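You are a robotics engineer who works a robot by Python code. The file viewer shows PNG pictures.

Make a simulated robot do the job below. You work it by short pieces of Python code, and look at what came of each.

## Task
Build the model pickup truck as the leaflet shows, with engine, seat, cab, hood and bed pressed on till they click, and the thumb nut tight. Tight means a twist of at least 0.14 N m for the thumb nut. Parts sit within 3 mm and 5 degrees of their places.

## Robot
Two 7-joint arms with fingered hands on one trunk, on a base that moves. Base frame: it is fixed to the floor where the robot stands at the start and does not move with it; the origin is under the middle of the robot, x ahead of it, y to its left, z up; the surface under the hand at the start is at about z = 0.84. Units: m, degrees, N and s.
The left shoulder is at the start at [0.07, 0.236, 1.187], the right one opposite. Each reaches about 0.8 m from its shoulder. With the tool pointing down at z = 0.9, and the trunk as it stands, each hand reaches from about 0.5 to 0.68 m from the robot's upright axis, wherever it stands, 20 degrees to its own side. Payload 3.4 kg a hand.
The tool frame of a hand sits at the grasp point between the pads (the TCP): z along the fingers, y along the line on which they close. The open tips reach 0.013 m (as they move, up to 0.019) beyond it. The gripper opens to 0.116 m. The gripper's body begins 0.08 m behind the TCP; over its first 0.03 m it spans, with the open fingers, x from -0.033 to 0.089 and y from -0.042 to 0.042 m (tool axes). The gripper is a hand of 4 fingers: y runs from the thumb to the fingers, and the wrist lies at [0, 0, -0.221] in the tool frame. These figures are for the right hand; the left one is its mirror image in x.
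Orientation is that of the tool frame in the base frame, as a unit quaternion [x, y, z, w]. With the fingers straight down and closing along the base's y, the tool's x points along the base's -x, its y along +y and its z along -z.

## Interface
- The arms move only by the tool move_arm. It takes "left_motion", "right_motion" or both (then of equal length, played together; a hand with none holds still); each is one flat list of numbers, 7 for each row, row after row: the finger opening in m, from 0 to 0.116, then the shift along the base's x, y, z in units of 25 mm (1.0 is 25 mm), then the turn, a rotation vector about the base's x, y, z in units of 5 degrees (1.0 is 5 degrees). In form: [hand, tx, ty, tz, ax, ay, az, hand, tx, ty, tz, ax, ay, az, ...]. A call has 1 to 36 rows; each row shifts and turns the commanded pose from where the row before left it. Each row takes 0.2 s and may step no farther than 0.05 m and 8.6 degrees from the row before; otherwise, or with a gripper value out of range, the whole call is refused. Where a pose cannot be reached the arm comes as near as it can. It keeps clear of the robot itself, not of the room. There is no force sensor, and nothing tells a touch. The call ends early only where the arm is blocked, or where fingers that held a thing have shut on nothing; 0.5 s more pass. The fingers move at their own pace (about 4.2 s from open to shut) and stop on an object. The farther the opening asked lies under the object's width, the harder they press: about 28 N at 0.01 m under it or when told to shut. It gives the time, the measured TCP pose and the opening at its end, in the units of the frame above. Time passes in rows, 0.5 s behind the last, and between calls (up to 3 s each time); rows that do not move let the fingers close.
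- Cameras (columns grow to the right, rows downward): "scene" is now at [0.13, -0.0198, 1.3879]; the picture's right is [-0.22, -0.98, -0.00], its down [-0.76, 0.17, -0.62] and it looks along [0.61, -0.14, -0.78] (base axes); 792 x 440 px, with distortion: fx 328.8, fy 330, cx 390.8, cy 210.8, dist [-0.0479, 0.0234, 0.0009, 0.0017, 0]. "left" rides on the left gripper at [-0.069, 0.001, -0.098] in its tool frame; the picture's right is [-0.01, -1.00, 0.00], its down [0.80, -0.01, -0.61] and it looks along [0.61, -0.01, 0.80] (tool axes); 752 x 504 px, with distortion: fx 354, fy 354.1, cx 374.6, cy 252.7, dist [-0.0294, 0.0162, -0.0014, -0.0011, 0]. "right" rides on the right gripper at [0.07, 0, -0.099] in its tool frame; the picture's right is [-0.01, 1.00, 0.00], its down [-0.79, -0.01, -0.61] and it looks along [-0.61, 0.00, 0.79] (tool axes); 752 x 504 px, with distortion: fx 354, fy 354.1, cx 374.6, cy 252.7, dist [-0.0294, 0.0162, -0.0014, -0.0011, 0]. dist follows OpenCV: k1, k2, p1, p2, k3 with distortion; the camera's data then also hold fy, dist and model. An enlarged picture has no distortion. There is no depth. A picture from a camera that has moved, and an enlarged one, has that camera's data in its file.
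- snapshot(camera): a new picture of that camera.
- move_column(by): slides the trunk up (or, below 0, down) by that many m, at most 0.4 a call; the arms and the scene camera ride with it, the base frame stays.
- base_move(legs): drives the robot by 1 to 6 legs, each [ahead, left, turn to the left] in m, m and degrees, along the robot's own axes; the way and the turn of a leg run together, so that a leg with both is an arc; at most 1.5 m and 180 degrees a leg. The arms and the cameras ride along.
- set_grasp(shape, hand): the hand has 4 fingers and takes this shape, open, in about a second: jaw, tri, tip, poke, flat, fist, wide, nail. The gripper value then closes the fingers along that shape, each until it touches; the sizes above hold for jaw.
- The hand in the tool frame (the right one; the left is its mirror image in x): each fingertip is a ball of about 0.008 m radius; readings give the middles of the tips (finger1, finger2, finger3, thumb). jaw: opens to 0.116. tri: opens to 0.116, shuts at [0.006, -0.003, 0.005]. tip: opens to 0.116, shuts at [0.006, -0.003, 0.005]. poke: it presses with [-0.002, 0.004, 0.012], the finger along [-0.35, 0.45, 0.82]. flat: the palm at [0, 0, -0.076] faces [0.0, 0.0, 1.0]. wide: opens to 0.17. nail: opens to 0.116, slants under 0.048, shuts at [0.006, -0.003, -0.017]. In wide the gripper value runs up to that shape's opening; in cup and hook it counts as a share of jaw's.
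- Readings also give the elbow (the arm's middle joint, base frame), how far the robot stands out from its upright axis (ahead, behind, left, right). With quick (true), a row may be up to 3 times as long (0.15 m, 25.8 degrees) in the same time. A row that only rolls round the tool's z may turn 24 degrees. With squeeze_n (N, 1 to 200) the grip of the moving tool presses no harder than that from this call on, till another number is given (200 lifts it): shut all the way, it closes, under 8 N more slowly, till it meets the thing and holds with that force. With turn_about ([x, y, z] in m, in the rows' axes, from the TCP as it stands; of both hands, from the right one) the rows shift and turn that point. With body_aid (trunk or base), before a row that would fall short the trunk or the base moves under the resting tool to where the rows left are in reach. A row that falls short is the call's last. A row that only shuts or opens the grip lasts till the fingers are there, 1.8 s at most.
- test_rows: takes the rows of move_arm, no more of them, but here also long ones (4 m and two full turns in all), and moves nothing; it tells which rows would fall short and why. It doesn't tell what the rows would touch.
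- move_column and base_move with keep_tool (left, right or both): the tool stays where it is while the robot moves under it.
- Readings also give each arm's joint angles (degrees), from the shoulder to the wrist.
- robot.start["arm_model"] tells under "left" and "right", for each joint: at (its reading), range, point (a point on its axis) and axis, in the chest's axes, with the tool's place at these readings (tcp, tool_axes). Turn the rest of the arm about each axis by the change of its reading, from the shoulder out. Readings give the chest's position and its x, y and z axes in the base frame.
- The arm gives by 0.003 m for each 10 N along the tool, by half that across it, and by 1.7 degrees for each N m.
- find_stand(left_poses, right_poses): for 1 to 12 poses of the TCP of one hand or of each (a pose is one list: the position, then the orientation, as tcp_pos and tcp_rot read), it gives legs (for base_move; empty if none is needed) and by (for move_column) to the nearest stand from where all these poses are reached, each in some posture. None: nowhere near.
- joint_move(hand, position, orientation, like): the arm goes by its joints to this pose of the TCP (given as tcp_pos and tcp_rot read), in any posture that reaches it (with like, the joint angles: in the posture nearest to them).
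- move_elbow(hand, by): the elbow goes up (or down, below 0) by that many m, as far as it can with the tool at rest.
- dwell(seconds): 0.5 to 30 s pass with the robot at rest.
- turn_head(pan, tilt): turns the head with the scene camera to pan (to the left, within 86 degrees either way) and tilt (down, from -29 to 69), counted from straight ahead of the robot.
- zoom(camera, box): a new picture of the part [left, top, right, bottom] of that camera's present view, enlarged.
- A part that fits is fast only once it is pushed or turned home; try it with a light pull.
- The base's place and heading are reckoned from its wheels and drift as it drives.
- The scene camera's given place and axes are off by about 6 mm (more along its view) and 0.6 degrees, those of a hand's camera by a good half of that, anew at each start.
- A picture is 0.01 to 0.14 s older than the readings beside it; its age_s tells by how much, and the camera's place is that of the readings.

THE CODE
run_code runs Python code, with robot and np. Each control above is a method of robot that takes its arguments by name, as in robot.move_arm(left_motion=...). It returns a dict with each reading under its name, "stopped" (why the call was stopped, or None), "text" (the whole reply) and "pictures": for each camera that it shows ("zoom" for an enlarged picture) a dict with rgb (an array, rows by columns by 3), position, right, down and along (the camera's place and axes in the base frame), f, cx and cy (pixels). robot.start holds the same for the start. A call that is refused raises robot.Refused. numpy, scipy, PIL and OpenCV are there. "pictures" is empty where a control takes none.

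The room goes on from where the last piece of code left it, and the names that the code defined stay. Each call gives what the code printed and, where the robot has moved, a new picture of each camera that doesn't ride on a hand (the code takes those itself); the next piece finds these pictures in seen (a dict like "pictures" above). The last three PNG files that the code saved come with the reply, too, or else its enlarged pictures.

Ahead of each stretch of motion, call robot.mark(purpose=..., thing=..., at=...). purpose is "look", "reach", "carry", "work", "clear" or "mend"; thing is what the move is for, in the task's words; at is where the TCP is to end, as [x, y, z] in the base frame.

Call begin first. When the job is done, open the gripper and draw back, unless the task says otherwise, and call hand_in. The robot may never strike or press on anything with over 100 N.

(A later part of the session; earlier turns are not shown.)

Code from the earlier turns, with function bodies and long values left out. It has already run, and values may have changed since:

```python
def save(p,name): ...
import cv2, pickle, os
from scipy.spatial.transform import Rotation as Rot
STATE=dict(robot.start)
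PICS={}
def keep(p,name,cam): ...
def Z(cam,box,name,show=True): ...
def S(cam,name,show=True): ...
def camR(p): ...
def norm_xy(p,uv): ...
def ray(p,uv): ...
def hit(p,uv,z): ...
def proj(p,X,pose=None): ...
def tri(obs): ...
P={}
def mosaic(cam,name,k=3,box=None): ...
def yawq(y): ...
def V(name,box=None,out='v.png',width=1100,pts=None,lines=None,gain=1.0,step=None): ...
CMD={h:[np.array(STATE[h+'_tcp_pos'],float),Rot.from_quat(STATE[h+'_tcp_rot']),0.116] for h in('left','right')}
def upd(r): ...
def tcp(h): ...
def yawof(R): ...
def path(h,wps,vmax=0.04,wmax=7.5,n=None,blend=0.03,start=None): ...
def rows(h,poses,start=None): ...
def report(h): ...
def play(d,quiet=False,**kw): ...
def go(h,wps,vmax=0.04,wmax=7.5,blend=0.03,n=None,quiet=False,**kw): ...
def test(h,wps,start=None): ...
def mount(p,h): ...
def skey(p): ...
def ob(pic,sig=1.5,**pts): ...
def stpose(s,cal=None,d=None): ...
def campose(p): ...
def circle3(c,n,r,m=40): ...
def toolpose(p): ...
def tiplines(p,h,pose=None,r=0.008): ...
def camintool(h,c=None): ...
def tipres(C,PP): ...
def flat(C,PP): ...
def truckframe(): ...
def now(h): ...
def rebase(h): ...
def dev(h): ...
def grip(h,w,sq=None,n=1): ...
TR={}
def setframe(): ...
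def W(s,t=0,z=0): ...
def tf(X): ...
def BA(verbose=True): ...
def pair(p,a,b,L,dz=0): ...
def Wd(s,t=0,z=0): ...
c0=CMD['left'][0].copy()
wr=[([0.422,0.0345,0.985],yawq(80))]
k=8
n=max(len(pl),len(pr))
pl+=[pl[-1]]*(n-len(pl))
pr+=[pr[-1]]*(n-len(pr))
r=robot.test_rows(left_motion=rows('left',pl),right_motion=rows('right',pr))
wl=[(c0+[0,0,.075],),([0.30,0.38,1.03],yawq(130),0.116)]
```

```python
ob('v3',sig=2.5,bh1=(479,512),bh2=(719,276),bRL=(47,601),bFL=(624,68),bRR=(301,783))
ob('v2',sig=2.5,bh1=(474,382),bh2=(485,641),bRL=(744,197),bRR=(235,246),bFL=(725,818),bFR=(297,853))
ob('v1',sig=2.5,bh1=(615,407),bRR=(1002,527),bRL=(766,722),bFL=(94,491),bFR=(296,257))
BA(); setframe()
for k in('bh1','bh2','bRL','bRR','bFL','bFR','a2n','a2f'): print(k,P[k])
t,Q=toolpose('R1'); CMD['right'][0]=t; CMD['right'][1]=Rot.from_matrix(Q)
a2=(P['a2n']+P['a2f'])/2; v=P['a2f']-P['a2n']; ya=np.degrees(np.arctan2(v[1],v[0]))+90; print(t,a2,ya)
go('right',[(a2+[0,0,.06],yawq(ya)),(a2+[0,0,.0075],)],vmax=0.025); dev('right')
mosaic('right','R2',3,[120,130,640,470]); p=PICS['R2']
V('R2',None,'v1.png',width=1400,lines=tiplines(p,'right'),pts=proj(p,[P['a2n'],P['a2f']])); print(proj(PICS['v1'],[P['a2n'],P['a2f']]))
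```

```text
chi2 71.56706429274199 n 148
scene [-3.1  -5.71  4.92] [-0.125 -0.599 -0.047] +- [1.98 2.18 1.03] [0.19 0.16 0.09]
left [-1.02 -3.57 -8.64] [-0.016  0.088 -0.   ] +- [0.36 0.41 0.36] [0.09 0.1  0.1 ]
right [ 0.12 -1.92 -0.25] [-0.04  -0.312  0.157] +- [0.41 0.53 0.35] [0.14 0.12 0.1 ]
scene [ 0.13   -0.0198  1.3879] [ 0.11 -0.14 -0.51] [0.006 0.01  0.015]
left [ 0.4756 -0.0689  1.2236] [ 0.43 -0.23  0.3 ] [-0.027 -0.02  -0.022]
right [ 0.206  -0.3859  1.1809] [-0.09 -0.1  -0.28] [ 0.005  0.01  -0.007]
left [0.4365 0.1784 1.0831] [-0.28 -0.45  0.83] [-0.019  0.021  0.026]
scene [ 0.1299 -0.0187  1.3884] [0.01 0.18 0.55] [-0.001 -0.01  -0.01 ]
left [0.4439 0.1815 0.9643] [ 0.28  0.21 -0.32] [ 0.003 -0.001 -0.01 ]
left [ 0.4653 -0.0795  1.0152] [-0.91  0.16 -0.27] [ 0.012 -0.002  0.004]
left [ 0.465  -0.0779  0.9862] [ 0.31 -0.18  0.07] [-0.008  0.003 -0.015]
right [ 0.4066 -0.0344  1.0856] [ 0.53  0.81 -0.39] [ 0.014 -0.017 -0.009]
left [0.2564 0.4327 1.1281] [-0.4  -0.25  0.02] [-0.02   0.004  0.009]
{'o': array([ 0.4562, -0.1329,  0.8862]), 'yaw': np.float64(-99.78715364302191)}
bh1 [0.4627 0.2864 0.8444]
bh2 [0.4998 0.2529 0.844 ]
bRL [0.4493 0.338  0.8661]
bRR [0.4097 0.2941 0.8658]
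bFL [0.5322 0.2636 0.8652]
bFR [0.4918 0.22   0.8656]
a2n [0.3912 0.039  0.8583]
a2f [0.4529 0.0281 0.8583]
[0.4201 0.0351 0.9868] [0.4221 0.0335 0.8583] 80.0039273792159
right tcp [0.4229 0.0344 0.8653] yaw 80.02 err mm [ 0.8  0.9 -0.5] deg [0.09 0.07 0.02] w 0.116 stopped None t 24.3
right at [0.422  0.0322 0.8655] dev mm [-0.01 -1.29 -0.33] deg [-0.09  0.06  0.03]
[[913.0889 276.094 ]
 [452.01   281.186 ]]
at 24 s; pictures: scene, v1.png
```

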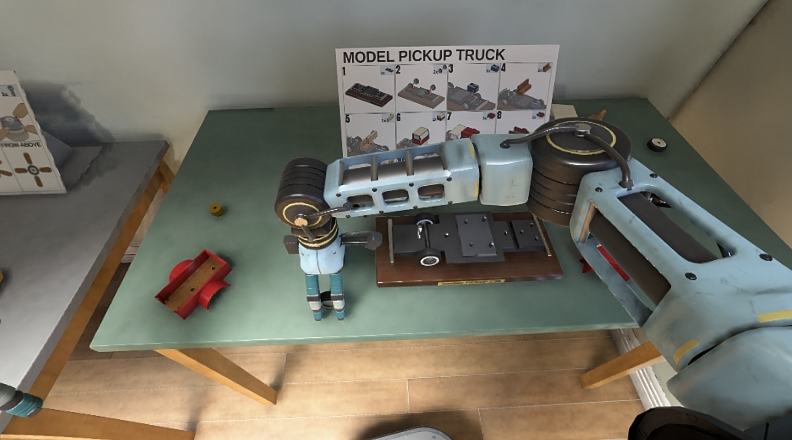

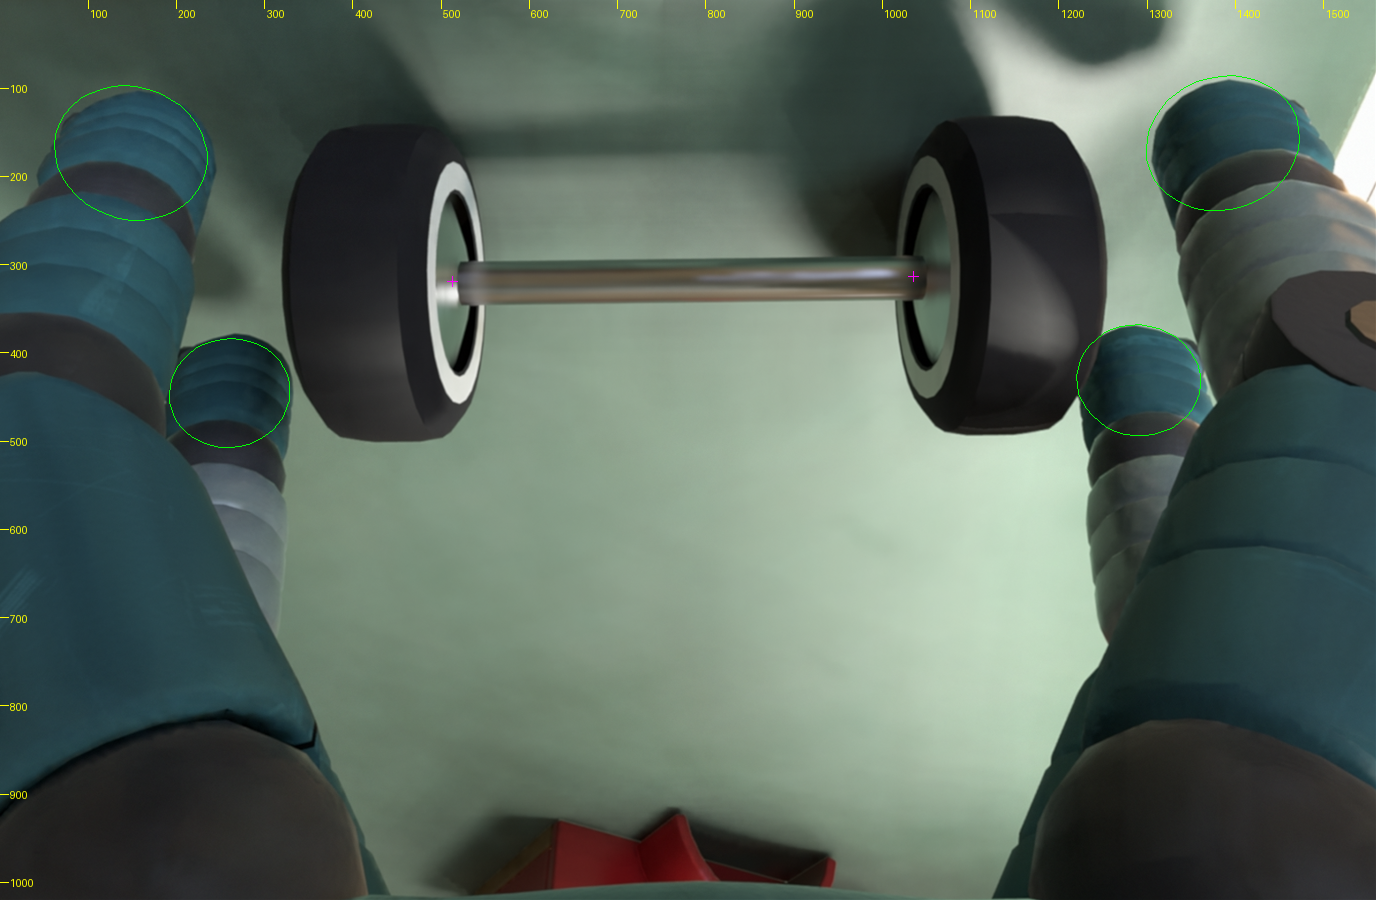

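```python
ob('v1',sig=1,a2f=(456,282),a2n=(927,277))
grip('right',0.08,10)
Rt=yawq(TR['yaw']+180); tgt=W(174.6,0,-5+7.2)
robot.mark(purpose='carry',thing='front axle',at=list(tgt))
go('right',[(CMD['right'][0]*[1,1,0]+[0,0,.965],),(tgt*[1,1,0]+[0,0,.965],Rt),(tgt+[0,0,.031],)],blend=0.025,vmax=0.035)
dev('right')
mosaic('right','R3',3); p=PICS['R3']
V('R3',[800,250,1500,820],'v1.png',width=1350);V('R3',[800,780,1500,1380],'v2.png',width=1350);V('R3',None,'v3.png')
for k in list(P)[:14]: print(k,proj(PICS['v1'],P[k]).round(),proj(PICS['v2'],P[k]).round())
```

```text
right tcp [0.4226 0.0347 0.8649] yaw 80.02 err mm [ 0.5  1.2 -0.9] deg [0.09 0.07 0.02] w 0.0921 stopped None t 25.2
[[0.0187, 0.0526, 0.0061], [-0.0191, 0.0528, 0.0052], [-0.0192, -0.0533, 0.0052], [0.0189, -0.0533, 0.0046]]
right tcp [ 0.4273 -0.3045  0.9186] yaw 80.02 err mm [ 0.8  0.5 -0.8] deg [ 0.09  0.07 -0.19] w 0.0918 stopped None t 29.7
right at [ 0.4258 -0.305   0.9177] dev mm [-0.7  -0.09 -1.66] deg [ 0.03  0.12 -0.13]
stud [ 535. 1816.] [508. 930.]
bed [ 530. 1436.] [504. 569.]
seatN [ 750. 1259.] [712. 401.]
seatF [ 303. 1265.] [288. 406.]
dashN [ 809. 1077.] [769. 228.]
dashF [ 236. 1080.] [224. 231.]
engR [516. 741.] [490. -91.]
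engF [510. 428.] [ 484. -388.]
hoodN [720. 112.] [ 684. -689.]
hoodF [290. 119.] [ 275. -682.]
plNR [ 885. 1296.] [840. 436.]
plNF [952. 948.] [904. 105.]
plFR [ 169. 1304.] [161. 443.]
plFF [ 87. 948.] [ 83. 105.]
at 30 s; pictures: scene, v1.png, v2.png, v3.png
```

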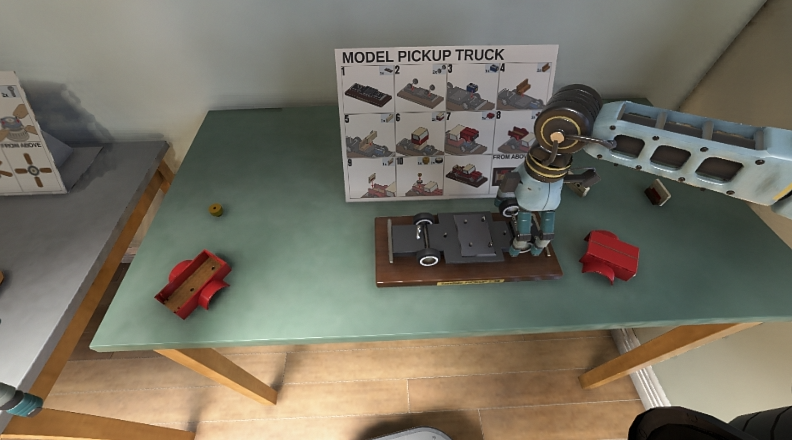

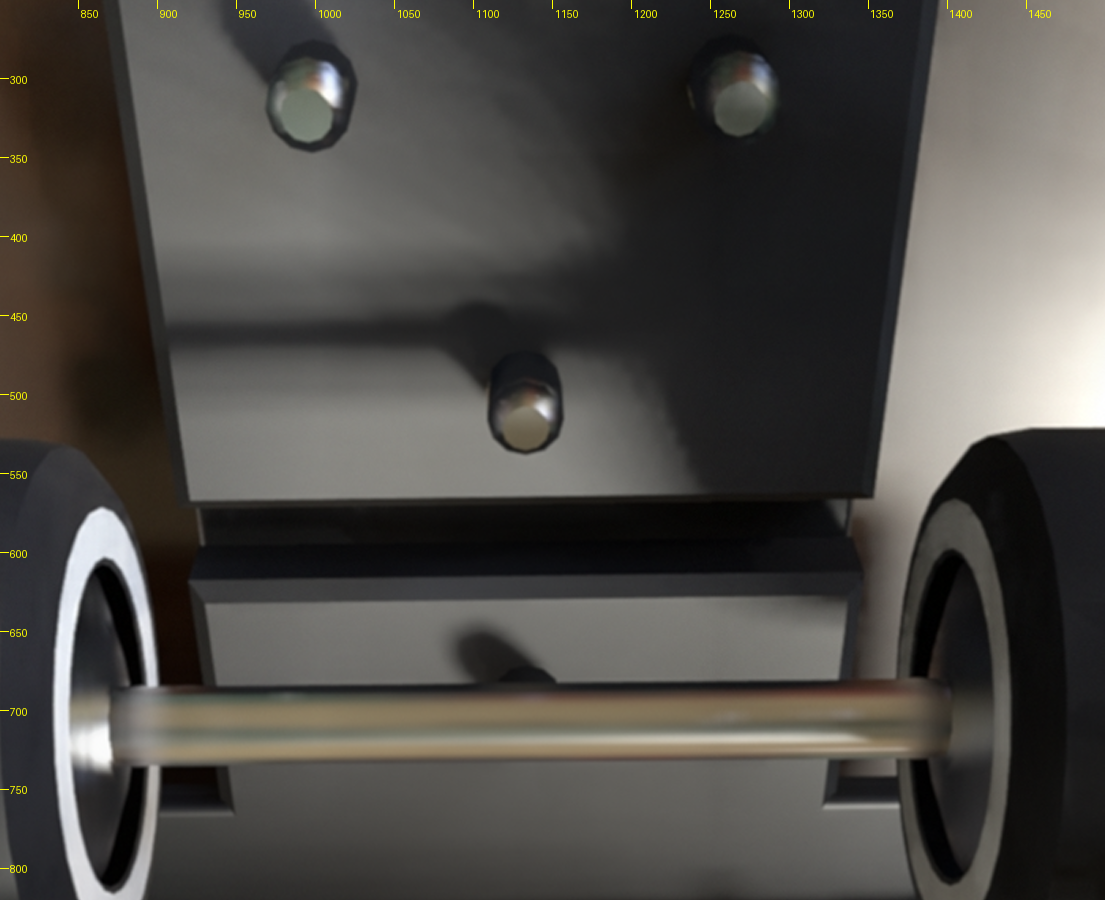

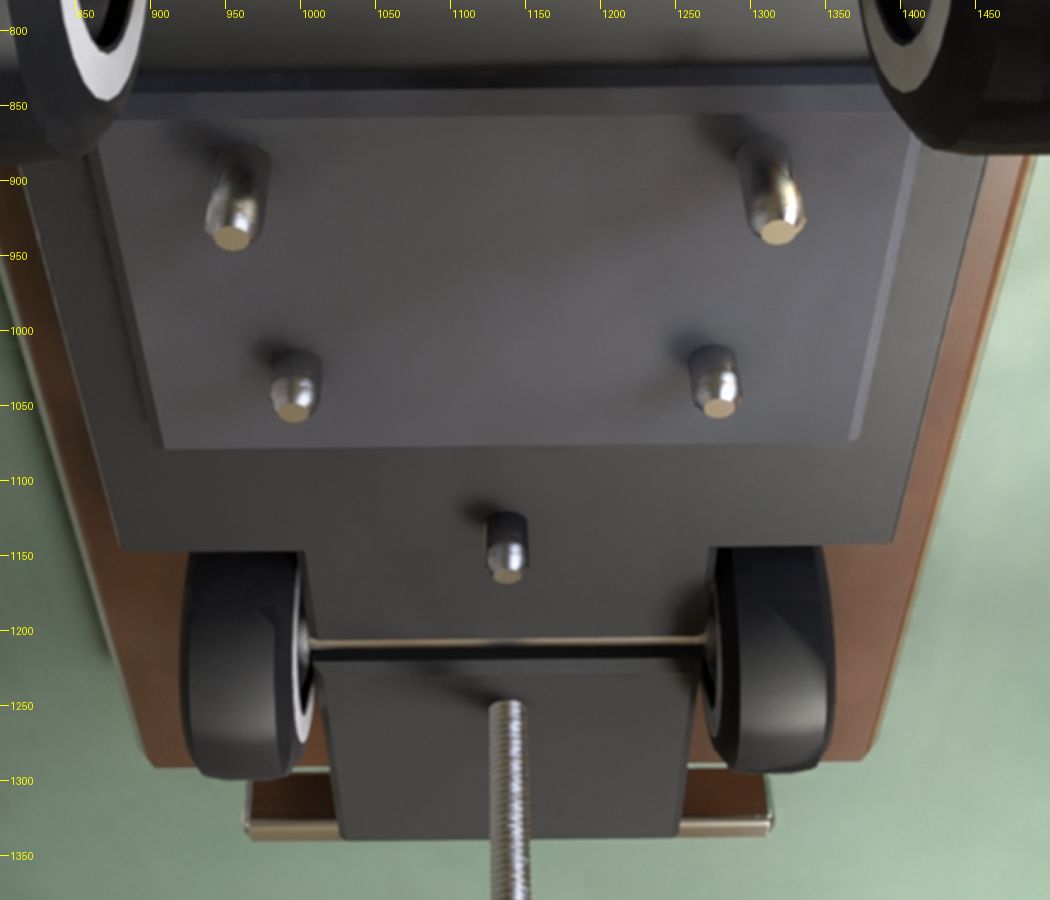

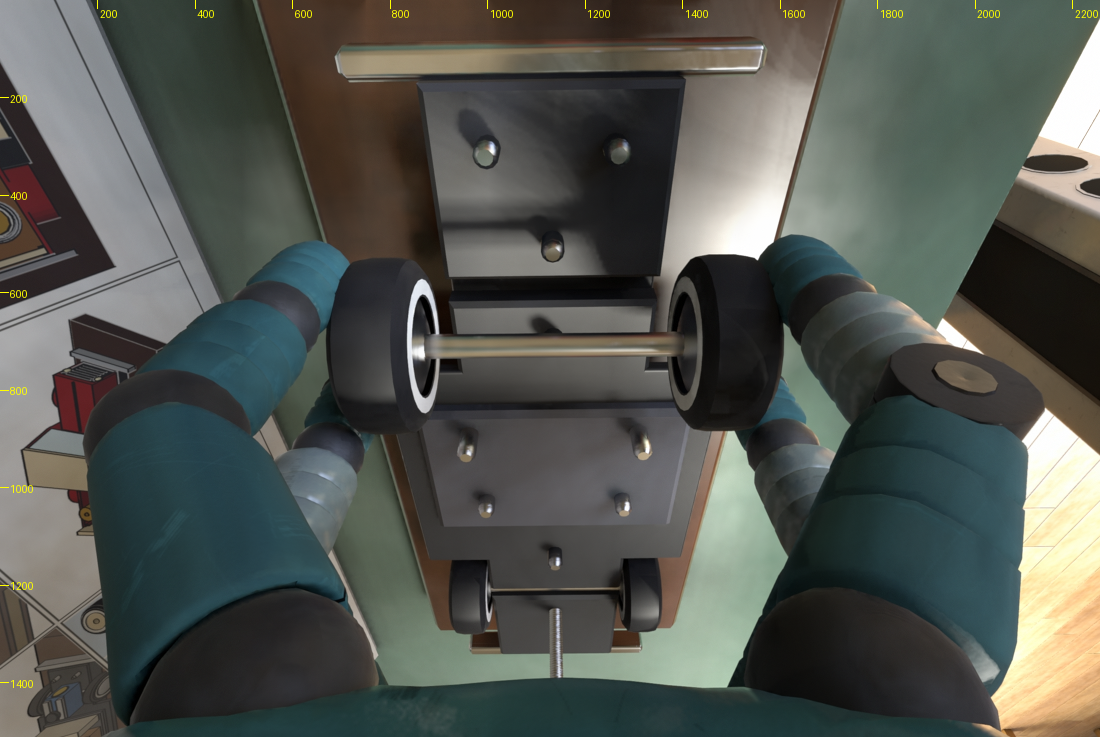

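```python
ob('v1',hoodF=(307,115),hoodN=(739,108),engF=(526,429))
ob('v2',dashF=(231,238),dashN=(777,232),seatF=(293,412),seatN=(718,408),bed=(507,576),plNR=(849,441),plFR=(165,448))
ob('v3',sig=1,tvBL=(115,267),p12BL=(176,257))
BA(); setframe()
p=PICS['v1']
for uv in[(206,603),(847,595),(191,500)]: print(tf(hit(p,uv,TR['o'][2])))
a,b=pair(p,(106,727),(954,718),np.linalg.norm(P['a2f']-P['a2n'])); print(tf(a),tf(b),tf(toolpose(p)[0]))
mosaic('scene','S4',6,[560,150,700,295]); V('S4',None,'v1.png',gain=1.4)
```

```text
chi2 92.87317709192722 n 176
scene [-2.89 -5.53  4.69] [-0.119 -0.592 -0.011] +- [1.93 2.14 0.96] [0.19 0.16 0.08]
left [-0.83 -3.39 -8.73] [-0.058  0.004  0.028] +- [0.34 0.4  0.34] [0.08 0.09 0.09]
right [-0.22 -1.74  0.04] [ 0.017 -0.217  0.151] +- [0.34 0.44 0.33] [0.1  0.1  0.09]
scene [ 0.13   -0.0198  1.3879] [ 0.13 -0.13 -0.33] [0.008 0.004 0.007]
left [ 0.4756 -0.0689  1.2236] [ 0.43 -0.48  0.5 ] [-0.041 -0.013 -0.018]
right [ 0.206  -0.3859  1.1809] [-0.15 -0.03 -0.13] [ 0.016  0.009 -0.045]
left [0.4365 0.1784 1.0831] [-0.3  -0.57  0.89] [-0.018  0.03   0.039]
scene [ 0.1299 -0.0187  1.3884] [-0.02  0.16  0.37] [-0.003 -0.004 -0.002]
left [0.4439 0.1815 0.9643] [0.13 0.1  0.01] [-0.003  0.002 -0.012]
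left [ 0.4653 -0.0795  1.0152] [-1.23  0.03 -0.18] [ 0.011  0.005 -0.016]
left [ 0.465  -0.0779  0.9862] [-0.06 -0.31  0.21] [-0.011  0.005 -0.019]
right [ 0.4066 -0.0344  1.0856] [ 0.37  0.74 -0.06] [ 0.029 -0.013 -0.024]
left [0.2564 0.4327 1.1281] [-0.57 -0.26 -0.11] [-0.019  0.012  0.008]
right [ 0.4098 -0.0361  0.9643] [ 0.87  0.6  -0.93] [-0.001 -0.01  -0.007]
right [ 0.4137 -0.3736  1.0164] [ 0.39  0.15 -0.25] [-0.017 -0.016  0.052]
{'o': array([ 0.4559, -0.1329,  0.8868]), 'yaw': np.float64(-99.9032814088431)}
[169.9  28.3   0. ]
[169.9 -28.2   0. ]
[179.9  28.3   0. ]
[174.8  31.3  26.1] [174.7 -31.4  26.1] [174.5   0.3  30.7]
at 30 s; pictures: v1.png
```

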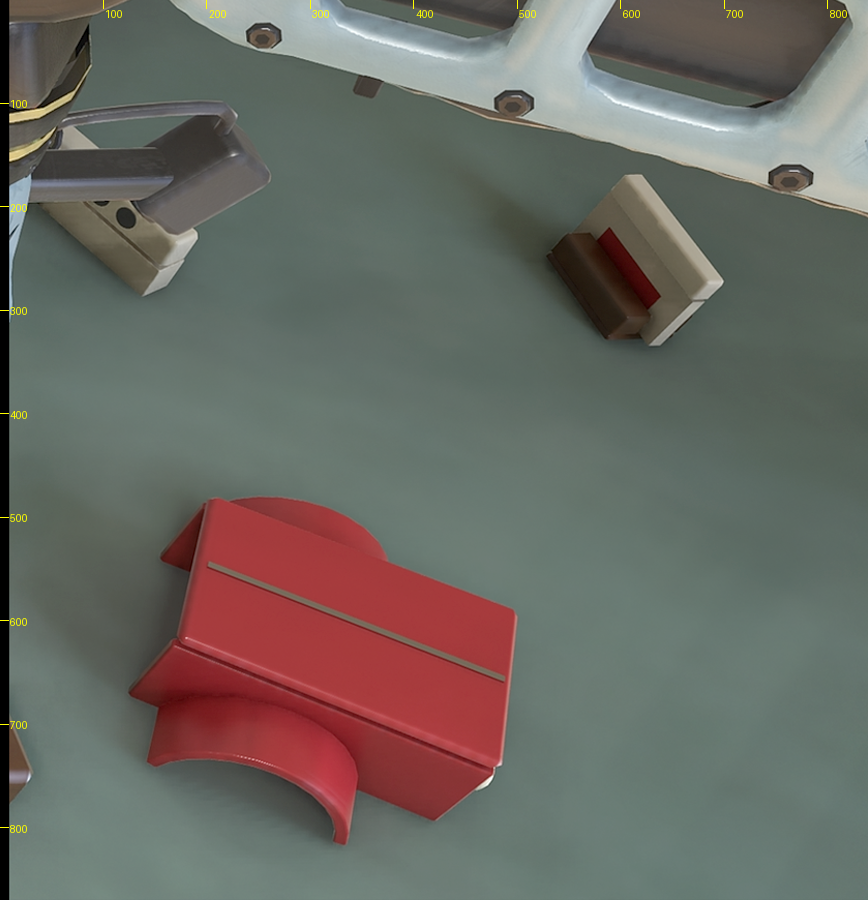

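```python
c0=CMD['right'][0].copy()
go('right',[(c0+Wd(0.1,0,-31.0),)],vmax=0.008); dev('right')
mosaic('right','R4',3,[200,60,560,470]); p=PICS['R4']
V('R4',None,'v1.png',pts=proj(p,[P[k] for k in list(P)[:14]]+[W(174.8,s,-5) for s in(31.2,-31.2)]))
```

```text
right tcp [ 0.4262 -0.3046  0.8881] yaw 80.02 err mm [-0.3  0.4 -0.3] deg [ 0.09  0.07 -0.19] w 0.0918 stopped None t 31.4
right at [ 0.4274 -0.3066  0.8875] dev mm [ 0.94 -1.55 -0.87] deg [-0.06  0.09 -0.12]
at 31 s; pictures: scene, v1.png
```

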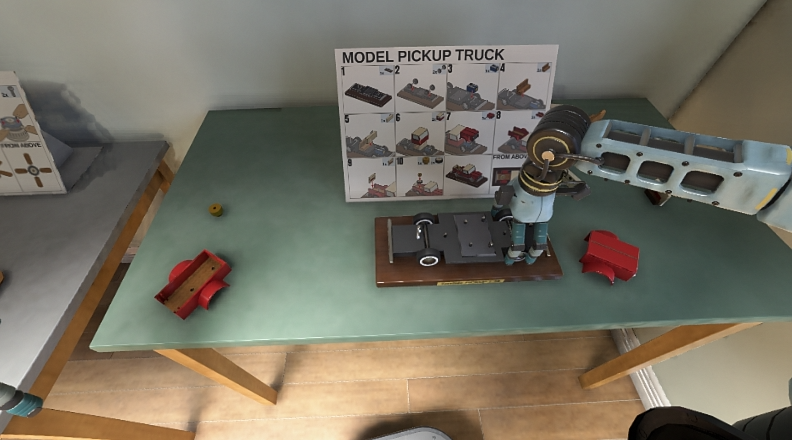

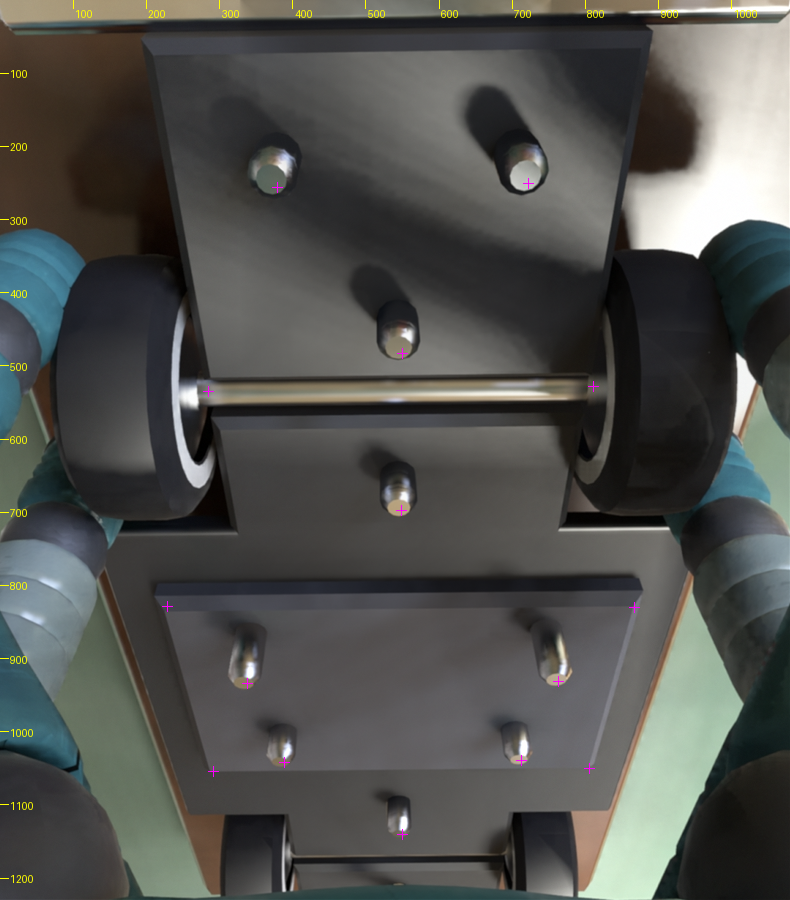

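```python
ob('v1',sig=1,hoodF=(271,179),hoodN=(525,176),engF=(398,346),engR=(398,508),dashF=(244,683),dashN=(557,679),seatF=(281,761),seatN=(518,759),bed=(399,832))
V('R0',[860,1130,1060,1330],'v1.png',gain=1.6); V('R0',[660,800,960,1320],'v2.png',gain=1.4); V('S1',[1600,270,1900,620],'v3.png',gain=1.5)
```

```text
at 31 s; pictures: v1.png, v2.png, v3.png
```

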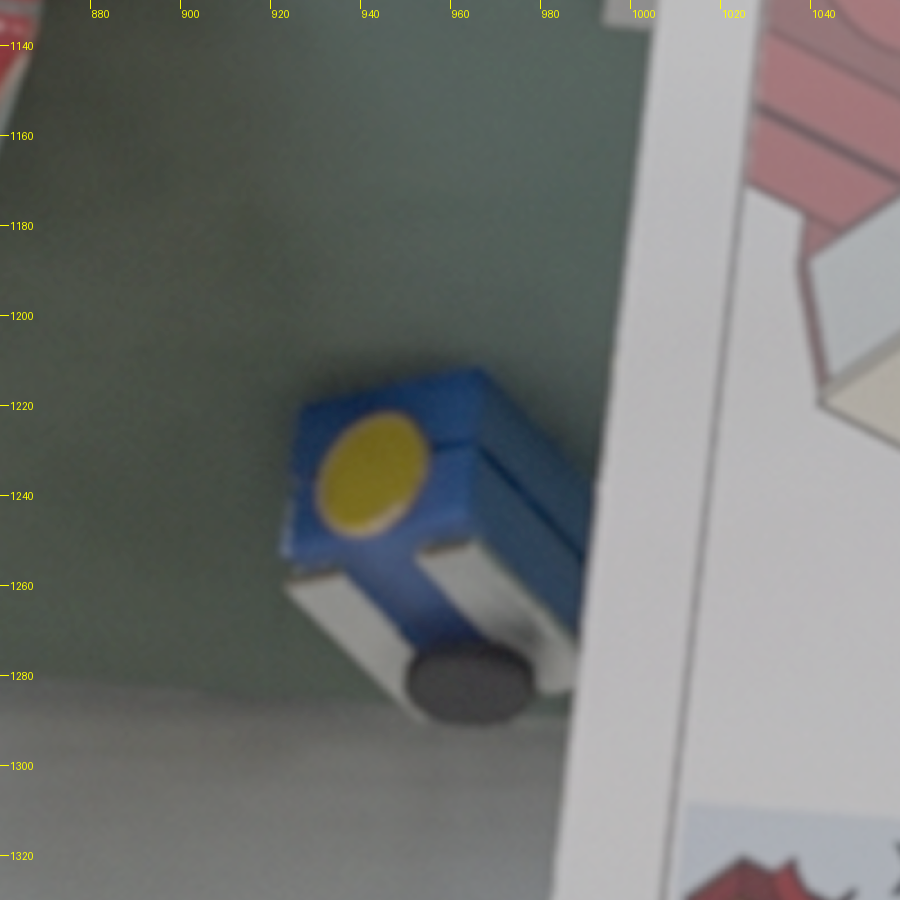

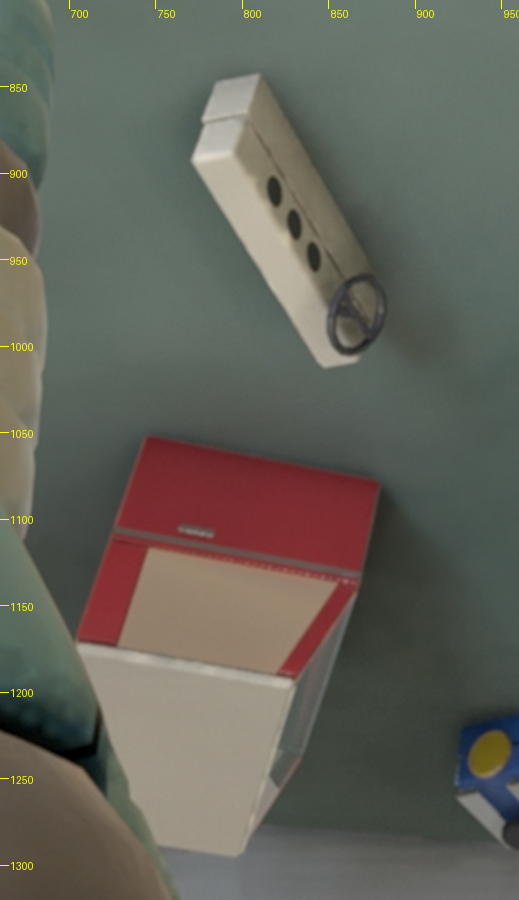

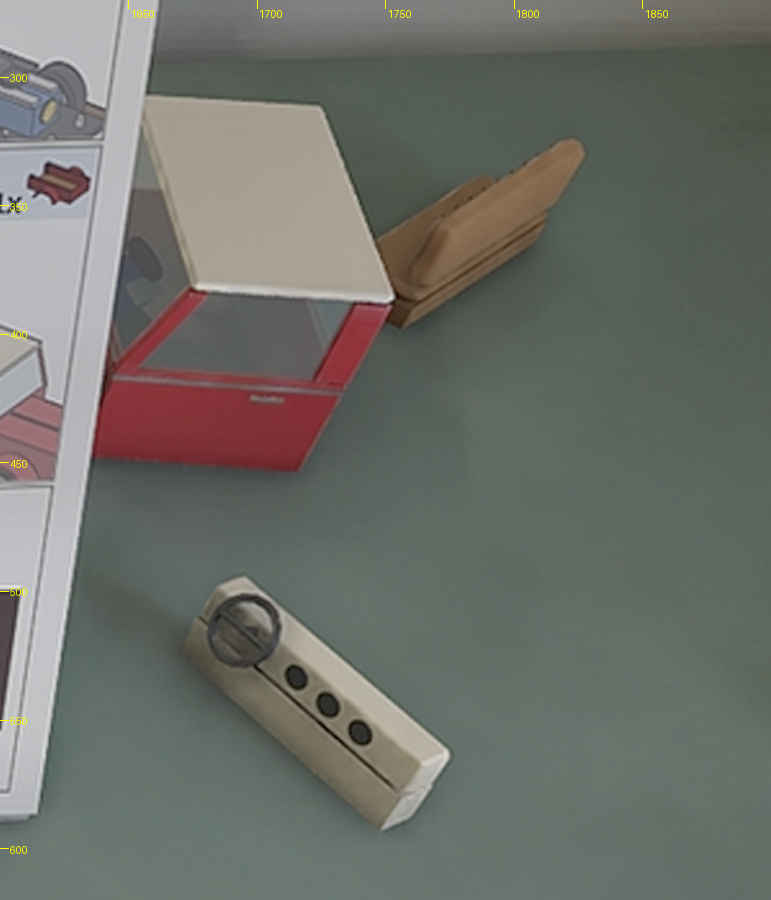

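```python
ob('v2',d1=(274,191),d2=(294,224),d3=(314,256),cabRLb=(146,437),cabFLt=(291,684),cabFRt=(240,854))
ob('v3',d1=(360,733),d2=(328,705),d3=(296,678),cabRLb=(299,471),cabFLt=(194,286),cabFRt=(143,96))
BA(False); setframe()
ZT=0.8375
UV=lambda X:np.round(Rot.from_euler('z',9.85,degrees=True).apply(X),3)
for k in('d1','d2','d3','cabRLb','cabFLt','cabFRt'): print(k,P[k],UV(P[k]))
p=PICS['v1']
e1,e2,e3=[hit(p,uv,ZT) for uv in[(303,407),(482,367),(593,485)]]; print('engine',e1,e2,e3,np.linalg.norm(e1-e2),np.degrees(np.arctan2(*(e2-e3)[[1,0]])),np.degrees(np.arctan2(*(e2-e1)[[1,0]])),UV(e1),UV(e2))
print('leaf foot back R',UV(hit(p,(604,25),ZT)))
p=PICS['v2']; print('cab FLb',hit(p,(379,482),ZT),'dash',hit(p,(216,81),ZT),hit(p,(261,73),ZT))
p=PICS['v3']; print('seat',hit(p,(402,329),ZT),hit(p,(537,243),ZT),'dash',hit(p,(384,830),ZT),hit(p,(184,650),ZT))
# leaflet plane
LP=np.array([P[k] for k in('p12BR','p12BL','tvTL','tvTR','tvBR','tvBL','p8TR','p11BL','p9TL','p9TR','p9BL')]); lc=LP.mean(0); ln=np.linalg.svd(LP-lc)[2][2]
def hitpl(p,uv,c,n):
    o,d=ray(p,uv); return o+d*((c-o)@n)/(d@n)
LC=[hitpl(PICS['vx'],uv,lc,ln) for uv in[(44,49),(1250,20),(1129,834),(108,868)]]
for x in LC: print('leaf',x,UV(x))
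p=PICS['s0']
for n,uv,z in[('tabFL',(90,346),ZT),('tabFR',(790,315),ZT),('tabBR',(645,97),ZT),('legR',(586,385),0),('legL',(272,402),0),('wallfoot',(640,395),0),('wallfoot2',(612,335),0),('spare',(656,143),.85),('tail',(657,192),.86)]: print(n,UV(hit(p,uv,z)))
V('L6',None,'v1.png'); V('L1',None,'v2.png'); V('L0',None,'v3.png')
print(STATE['text'])
```

```text
chi2 106.79490045549937 n 200
scene [-3.39 -6.24  4.6 ] [-0.175 -0.551 -0.045] +- [1.8  1.7  0.94] [0.15 0.14 0.08]
left [-0.85 -3.38 -8.76] [-0.056  0.014  0.02 ] +- [0.34 0.39 0.34] [0.08 0.09 0.08]
right [-0.29 -1.7   0.1 ] [ 0.012 -0.191  0.153] +- [0.33 0.42 0.32] [0.09 0.09 0.08]
{'o': array([ 0.456 , -0.1331,  0.8867]), 'yaw': np.float64(-99.89168626172584)}
d1 [ 0.5274 -0.5196  0.8603] [ 0.609 -0.422  0.86 ]
d2 [ 0.5391 -0.5168  0.8603] [ 0.62  -0.417  0.86 ]
d3 [ 0.5507 -0.5138  0.8602] [ 0.631 -0.412  0.86 ]
cabRLb [ 0.6502 -0.585   0.8393] [ 0.741 -0.465  0.839]
cabFLt [ 0.6704 -0.531   0.9059] [ 0.751 -0.408  0.906]
cabFRt [ 0.7585 -0.5617  0.9094] [ 0.843 -0.424  0.909]
engine [ 0.8158 -0.5122  0.8375] [ 0.8061 -0.4871  0.8375] [ 0.8363 -0.4749  0.8375] 0.026933263474672283 -158.05514862568086 111.2335050405449 [ 0.891 -0.365  0.838] [ 0.877 -0.342  0.838]
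leaf foot back R [ 0.796 -0.333  0.838]
cab FLb [ 0.6754 -0.5204  0.8375] dash [ 0.5117 -0.5365  0.8375] [ 0.5091 -0.5247  0.8375]
seat [ 0.7084 -0.6595  0.8375] [ 0.7403 -0.7324  0.8375] dash [ 0.5088 -0.5268  0.8375] [ 0.5864 -0.5087  0.8375]
leaf [ 0.7529 -0.0424  1.1049] [0.749 0.087 1.105]
leaf [ 0.6711 -0.4494  1.1083] [ 0.738 -0.328  1.108]
leaf [ 0.5311 -0.4289  0.8442] [ 0.597 -0.332  0.844]
leaf [ 0.6122 -0.0149  0.8368] [0.606 0.09  0.837]
tabFL [0.316 0.503 0.838]
tabFR [ 0.315 -0.678  0.838]
tabBR [ 0.968 -0.786  0.838]
legR [ 0.353 -0.739  0.   ]
legL [0.351 0.455 0.   ]
wallfoot [ 0.309 -0.928  0.   ]
wallfoot2 [ 0.531 -0.925  0.   ]
spare [ 0.749 -0.686  0.85 ]
tail [ 0.58  -0.586  0.86 ]
time_s: 31.4
left_tcp_pos: [0.2991, 0.3779, 1.0307]
left_tcp_rot: [0.905, -0.426, -0.002, 0.001]
left_gripper_width: 0.1154
left_shape: jaw
left_fingertips: [[-0.019, 0.0657, 0.005], [0.019, 0.0663, 0.0045], [0.019, -0.0659, 0.0048], [-0.0191, -0.0665, 0.0051]]
left_joint angles: [101.6, 104.0, -86.1, 134.6, -81.2, 102.8, 71.0]
left_elbow: [0.0316, 0.5079, 1.1811]
right_tcp_pos: [0.4262, -0.3046, 0.8881]
right_tcp_rot: [-0.643, 0.766, 0.001, 0.0]
right_gripper_width: 0.0918
right_shape: jaw
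right_fingertips: [[0.0187, 0.0526, 0.0061], [-0.0191, 0.0528, 0.0052], [-0.0192, -0.0533, 0.0052], [0.0189, -0.0533, 0.0046]]
right_joint angles: [83.3, 70.6, -96.4, 112.1, -96.8, 79.1, 52.3]
right_elbow: [0.1847, -0.4833, 1.1664]
right joints allow a turn about the tool's z of: [120.0, -220.0]
trunk travel left (down, up): [-0.694, 0.246]
robot x, y, heading: [0.0003, 0.004, -0.4]
stands out: [0.5, 0.263, 0.572, 0.551]
chest position: [0.0024, 0.0005, 1.1867]
chest axes: [[1.0, 0.0, -0.0017], [0.0, 1.0, -0.0002], [0.0017, 0.0002, 1.0]]
head pan, tilt: [-12.8, 51.4]
at 31 s; pictures: v1.png, v2.png, v3.png
```

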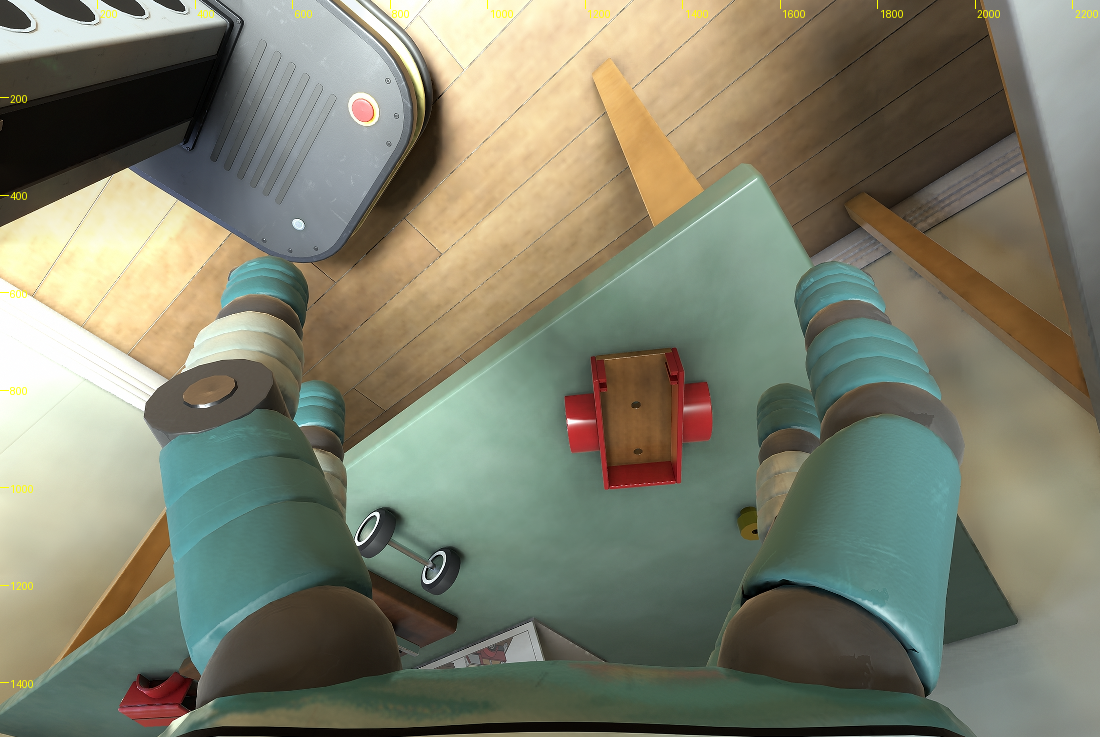

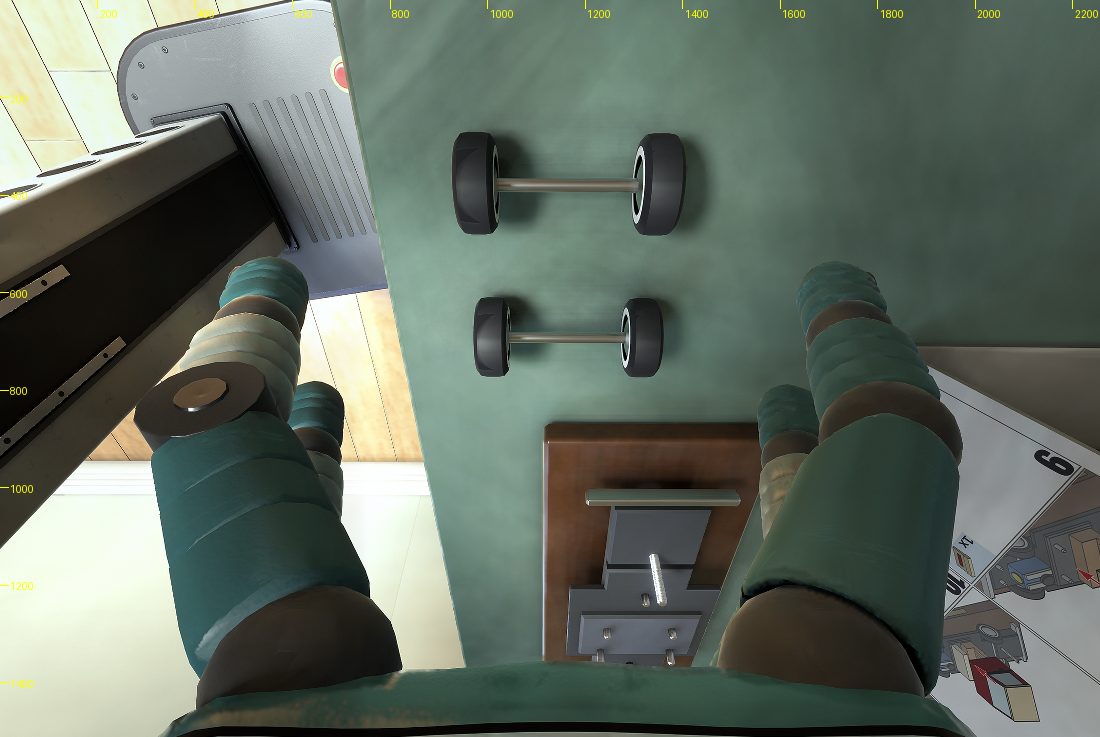

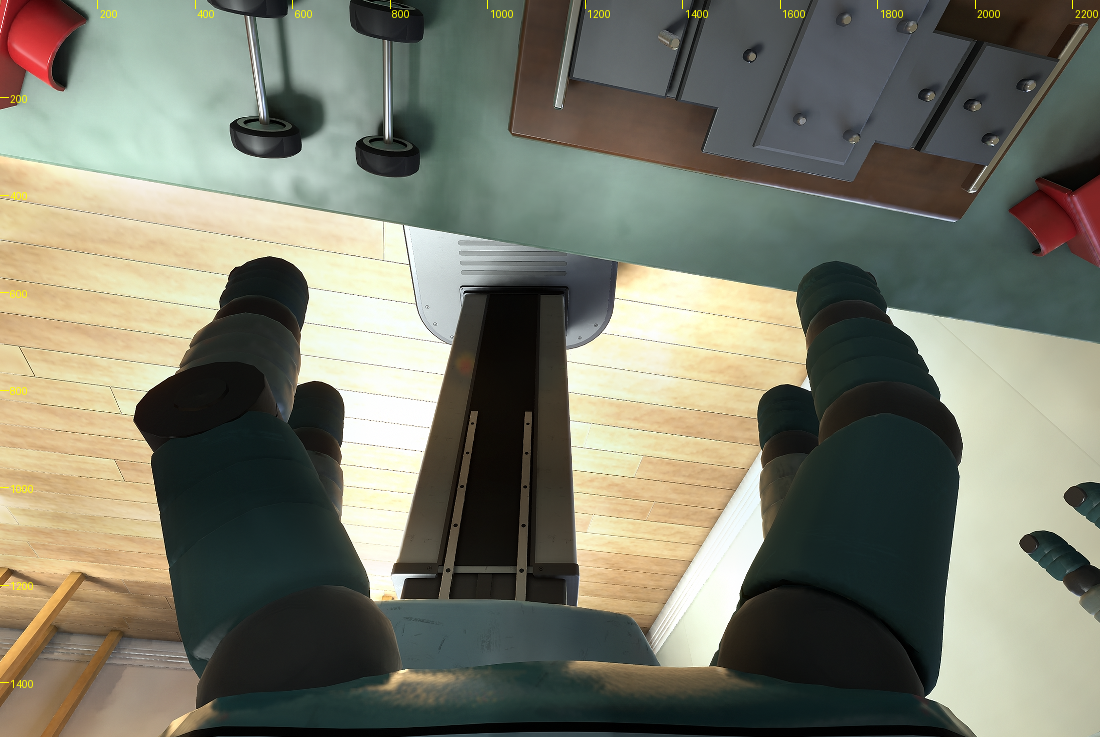

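```python
print(tri([('v2',(66,272)),('v3',(474,411))]),tri([('v2',(122,343)),('v3',(529,411))]))
o,d=ray(PICS['v3'],(500,600))
for x in(-0.05,0,0.05,0.1,0.15): print(o+d*(x-o[0])/d[0])
print('estop',tri([('v1',(362,108)),('v2',(344,73))]))
zb=tri([('v1',(362,108)),('v2',(344,73))])[0][2]
for uv in[(432,110),(310,262),(350,240),(390,20)]: print(hit(PICS['v1'],uv,zb-0.03))
# arm model
AM=robot.start['arm_model']
def fk(h,q):
    m=AM[h]; R=Rot.identity(); t=np.zeros(3); pts=[]
    for i in range(7):
        p=np.array(m['point'][i]); a=np.array(m['axis'][i]); a=a/np.linalg.norm(a)
        pts.append(R.apply(p)+t)
        r=Rot.from_rotvec(a*np.radians(q[i]-m['at'][i])); t=R.apply(p-r.apply(p))+t; R=R*r
    return R.apply(m['tcp'])+t, R*Rot.from_matrix(np.array(m['tool_axes']).T), np.array(pts)
t,R,pts=fk('right',STATE['right_joint angles']); print(t+STATE['chest position'],R.as_quat(),pts+STATE['chest position'])
for q4 in(2,10,20,30,45,60,90,120,144):
    q=list(AM['right']['at']); q[3]=q4; pts=fk('right',q)[2]; print(q4,np.linalg.norm(pts[5]-pts[1]))
```

```text
(array([-0.0507,  0.0405,  0.6401]), [0.42, 0.42]) (array([-0.0536, -0.0434,  0.6373]), [1.21, 1.21])
[-0.05   -0.0215  0.9402]
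[ 0.     -0.0259  0.9673]
[ 0.05   -0.0303  0.9943]
[ 0.1    -0.0347  1.0214]
[ 0.15   -0.0391  1.0484]
estop (array([0.1354, 0.1255, 0.2523]), [0.54, 0.54])
[0.2182 0.1842 0.2223]
[ 0.1828 -0.1918  0.2223]
[ 0.2205 -0.1017  0.2223]
[0.1066 0.2466 0.2223]
[ 0.426  -0.3033  0.8889] [-0.6425  0.7663 -0.      0.0001] [[ 0.0702 -0.1668  1.1872]
 [ 0.0702 -0.2337  1.1873]
 [ 0.0973 -0.3111  1.1843]
 [ 0.1868 -0.4822  1.171 ]
 [ 0.276  -0.4396  1.1494]
 [ 0.4261 -0.3033  1.1103]
 [ 0.426  -0.3033  1.0553]]
2 0.5779099517522922
10 0.5798070243428405
20 0.5782168512349591
30 0.5722379591505603
45 0.5551502731851964
60 0.5285940589365663
90 0.44907060652444875
120 0.3391854824020811
144 0.23461504902751762
at 31 s; pictures: none, as the robot has not moved
```

```python
robot.mark(purpose='clear',thing='front axle',at=[0.31,-0.45,1.03])
grip('right',0.108)
c0=CMD['right'][0].copy()
go('right',[(c0+[0,0,.07],),([0.31,-0.45,1.03],yawq(-4),0.108)])
mosaic('right','R5',3); mosaic('scene','S5',3); mosaic('scene','S5z',6,[365,195,575,295])
V('R5',None,'v1.png'); V('S5z',None,'v2.png')
print(STATE['right_elbow'],STATE['stands out'],STATE['right_joint angles'])
```

```text
right tcp [ 0.4261 -0.3045  0.8882] yaw 80.02 err mm [-0.4  0.5 -0.2] deg [ 0.18  0.15 -0.19] w 0.1097 stopped None t 32.4
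[[0.0193, 0.0618, 0.0044], [-0.019, 0.0626, 0.0053], [-0.0189, -0.0618, 0.0053], [0.0196, -0.0622, 0.0054]]
right tcp [ 0.31   -0.4503  1.0291] yaw -4.24 err mm [ 0.  -0.3 -0.9] deg [ 0.34 -0.24 -0.24] w 0.1084 stopped None t 36.1
[0.0166, -0.5103, 1.1821] [0.375, 0.263, 0.572, 0.564] [97.4, 107.3, -83.6, 122.9, -84.4, 102.1, 110.2]
at 36 s; pictures: scene, v1.png, v2.png
```

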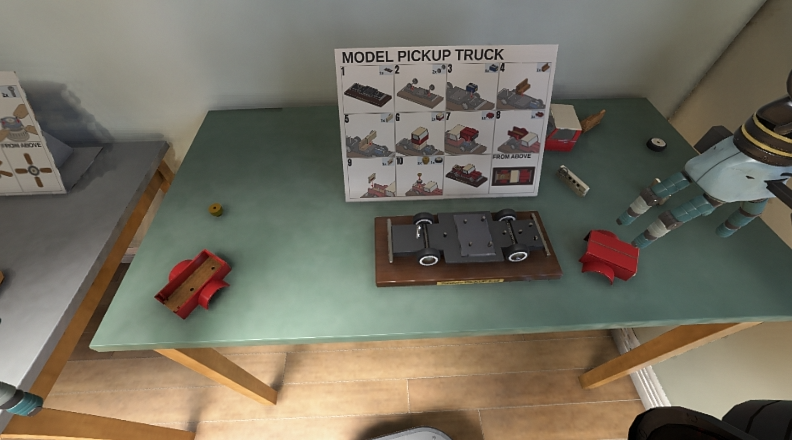

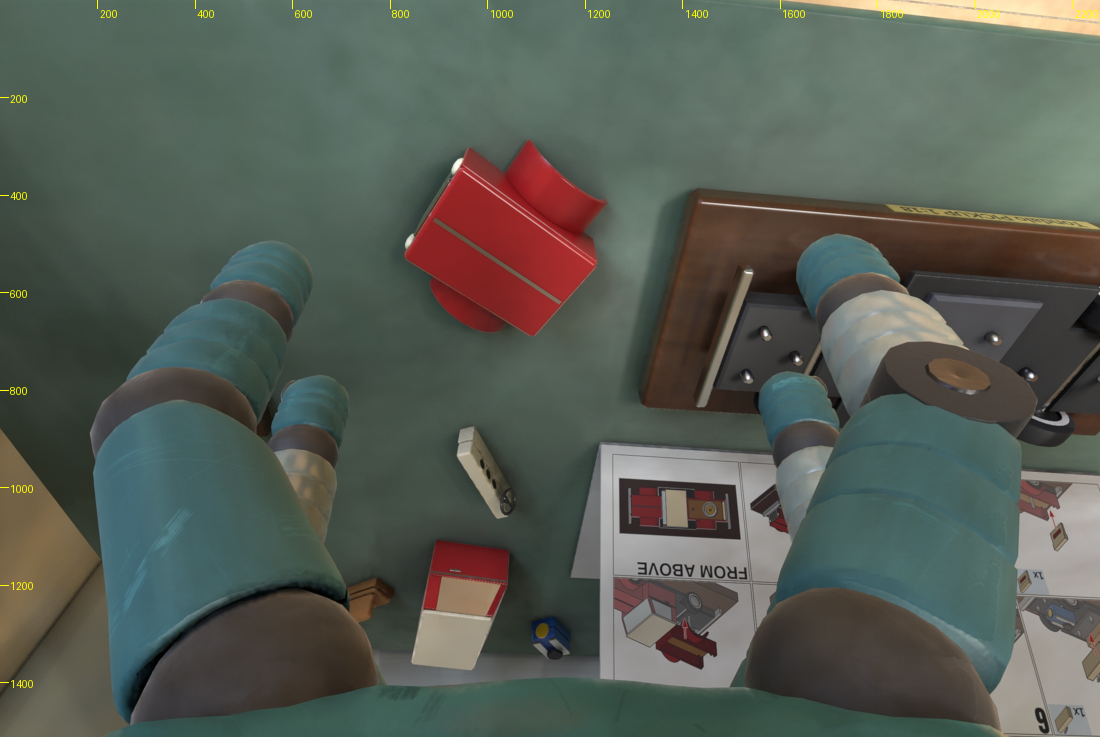

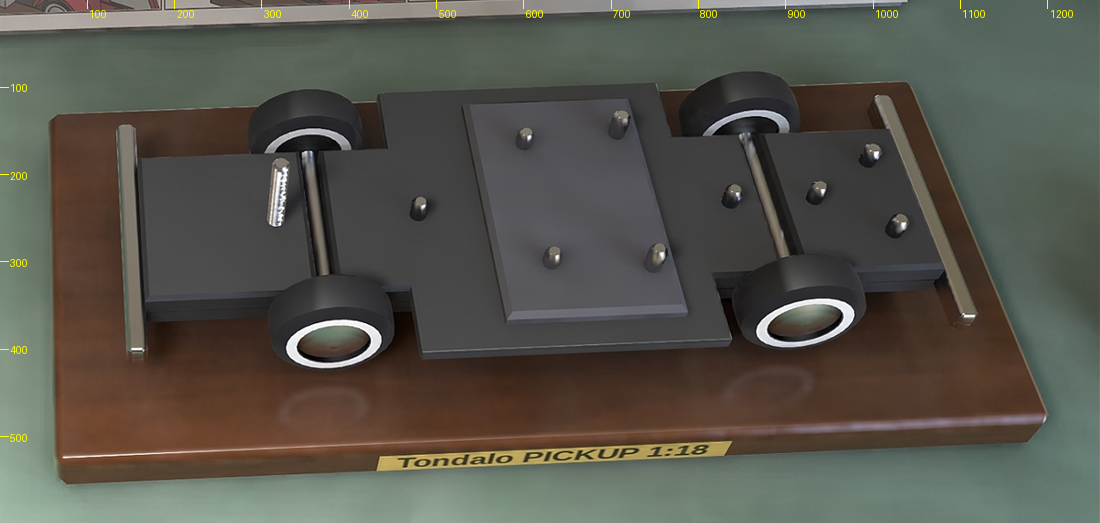

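```python
ob('v2',sig=1,stud=(281,163),bed=(421,201),seatN=(554,250),seatF=(527,131),dashN=(660,247),dashF=(623,114),engR=(735,188),engF=(821,185),hoodN=(902,218),hoodF=(874,148))
V('R5',[780,260,1300,720],'v1.png',gain=1.2); V('R5',[680,840,1560,1400],'v2.png',gain=1.3,width=1450); V('R5',[1400,600,2200,860],'v3.png',width=1400)
```

```text
at 36 s; pictures: v1.png, v2.png, v3.png
```

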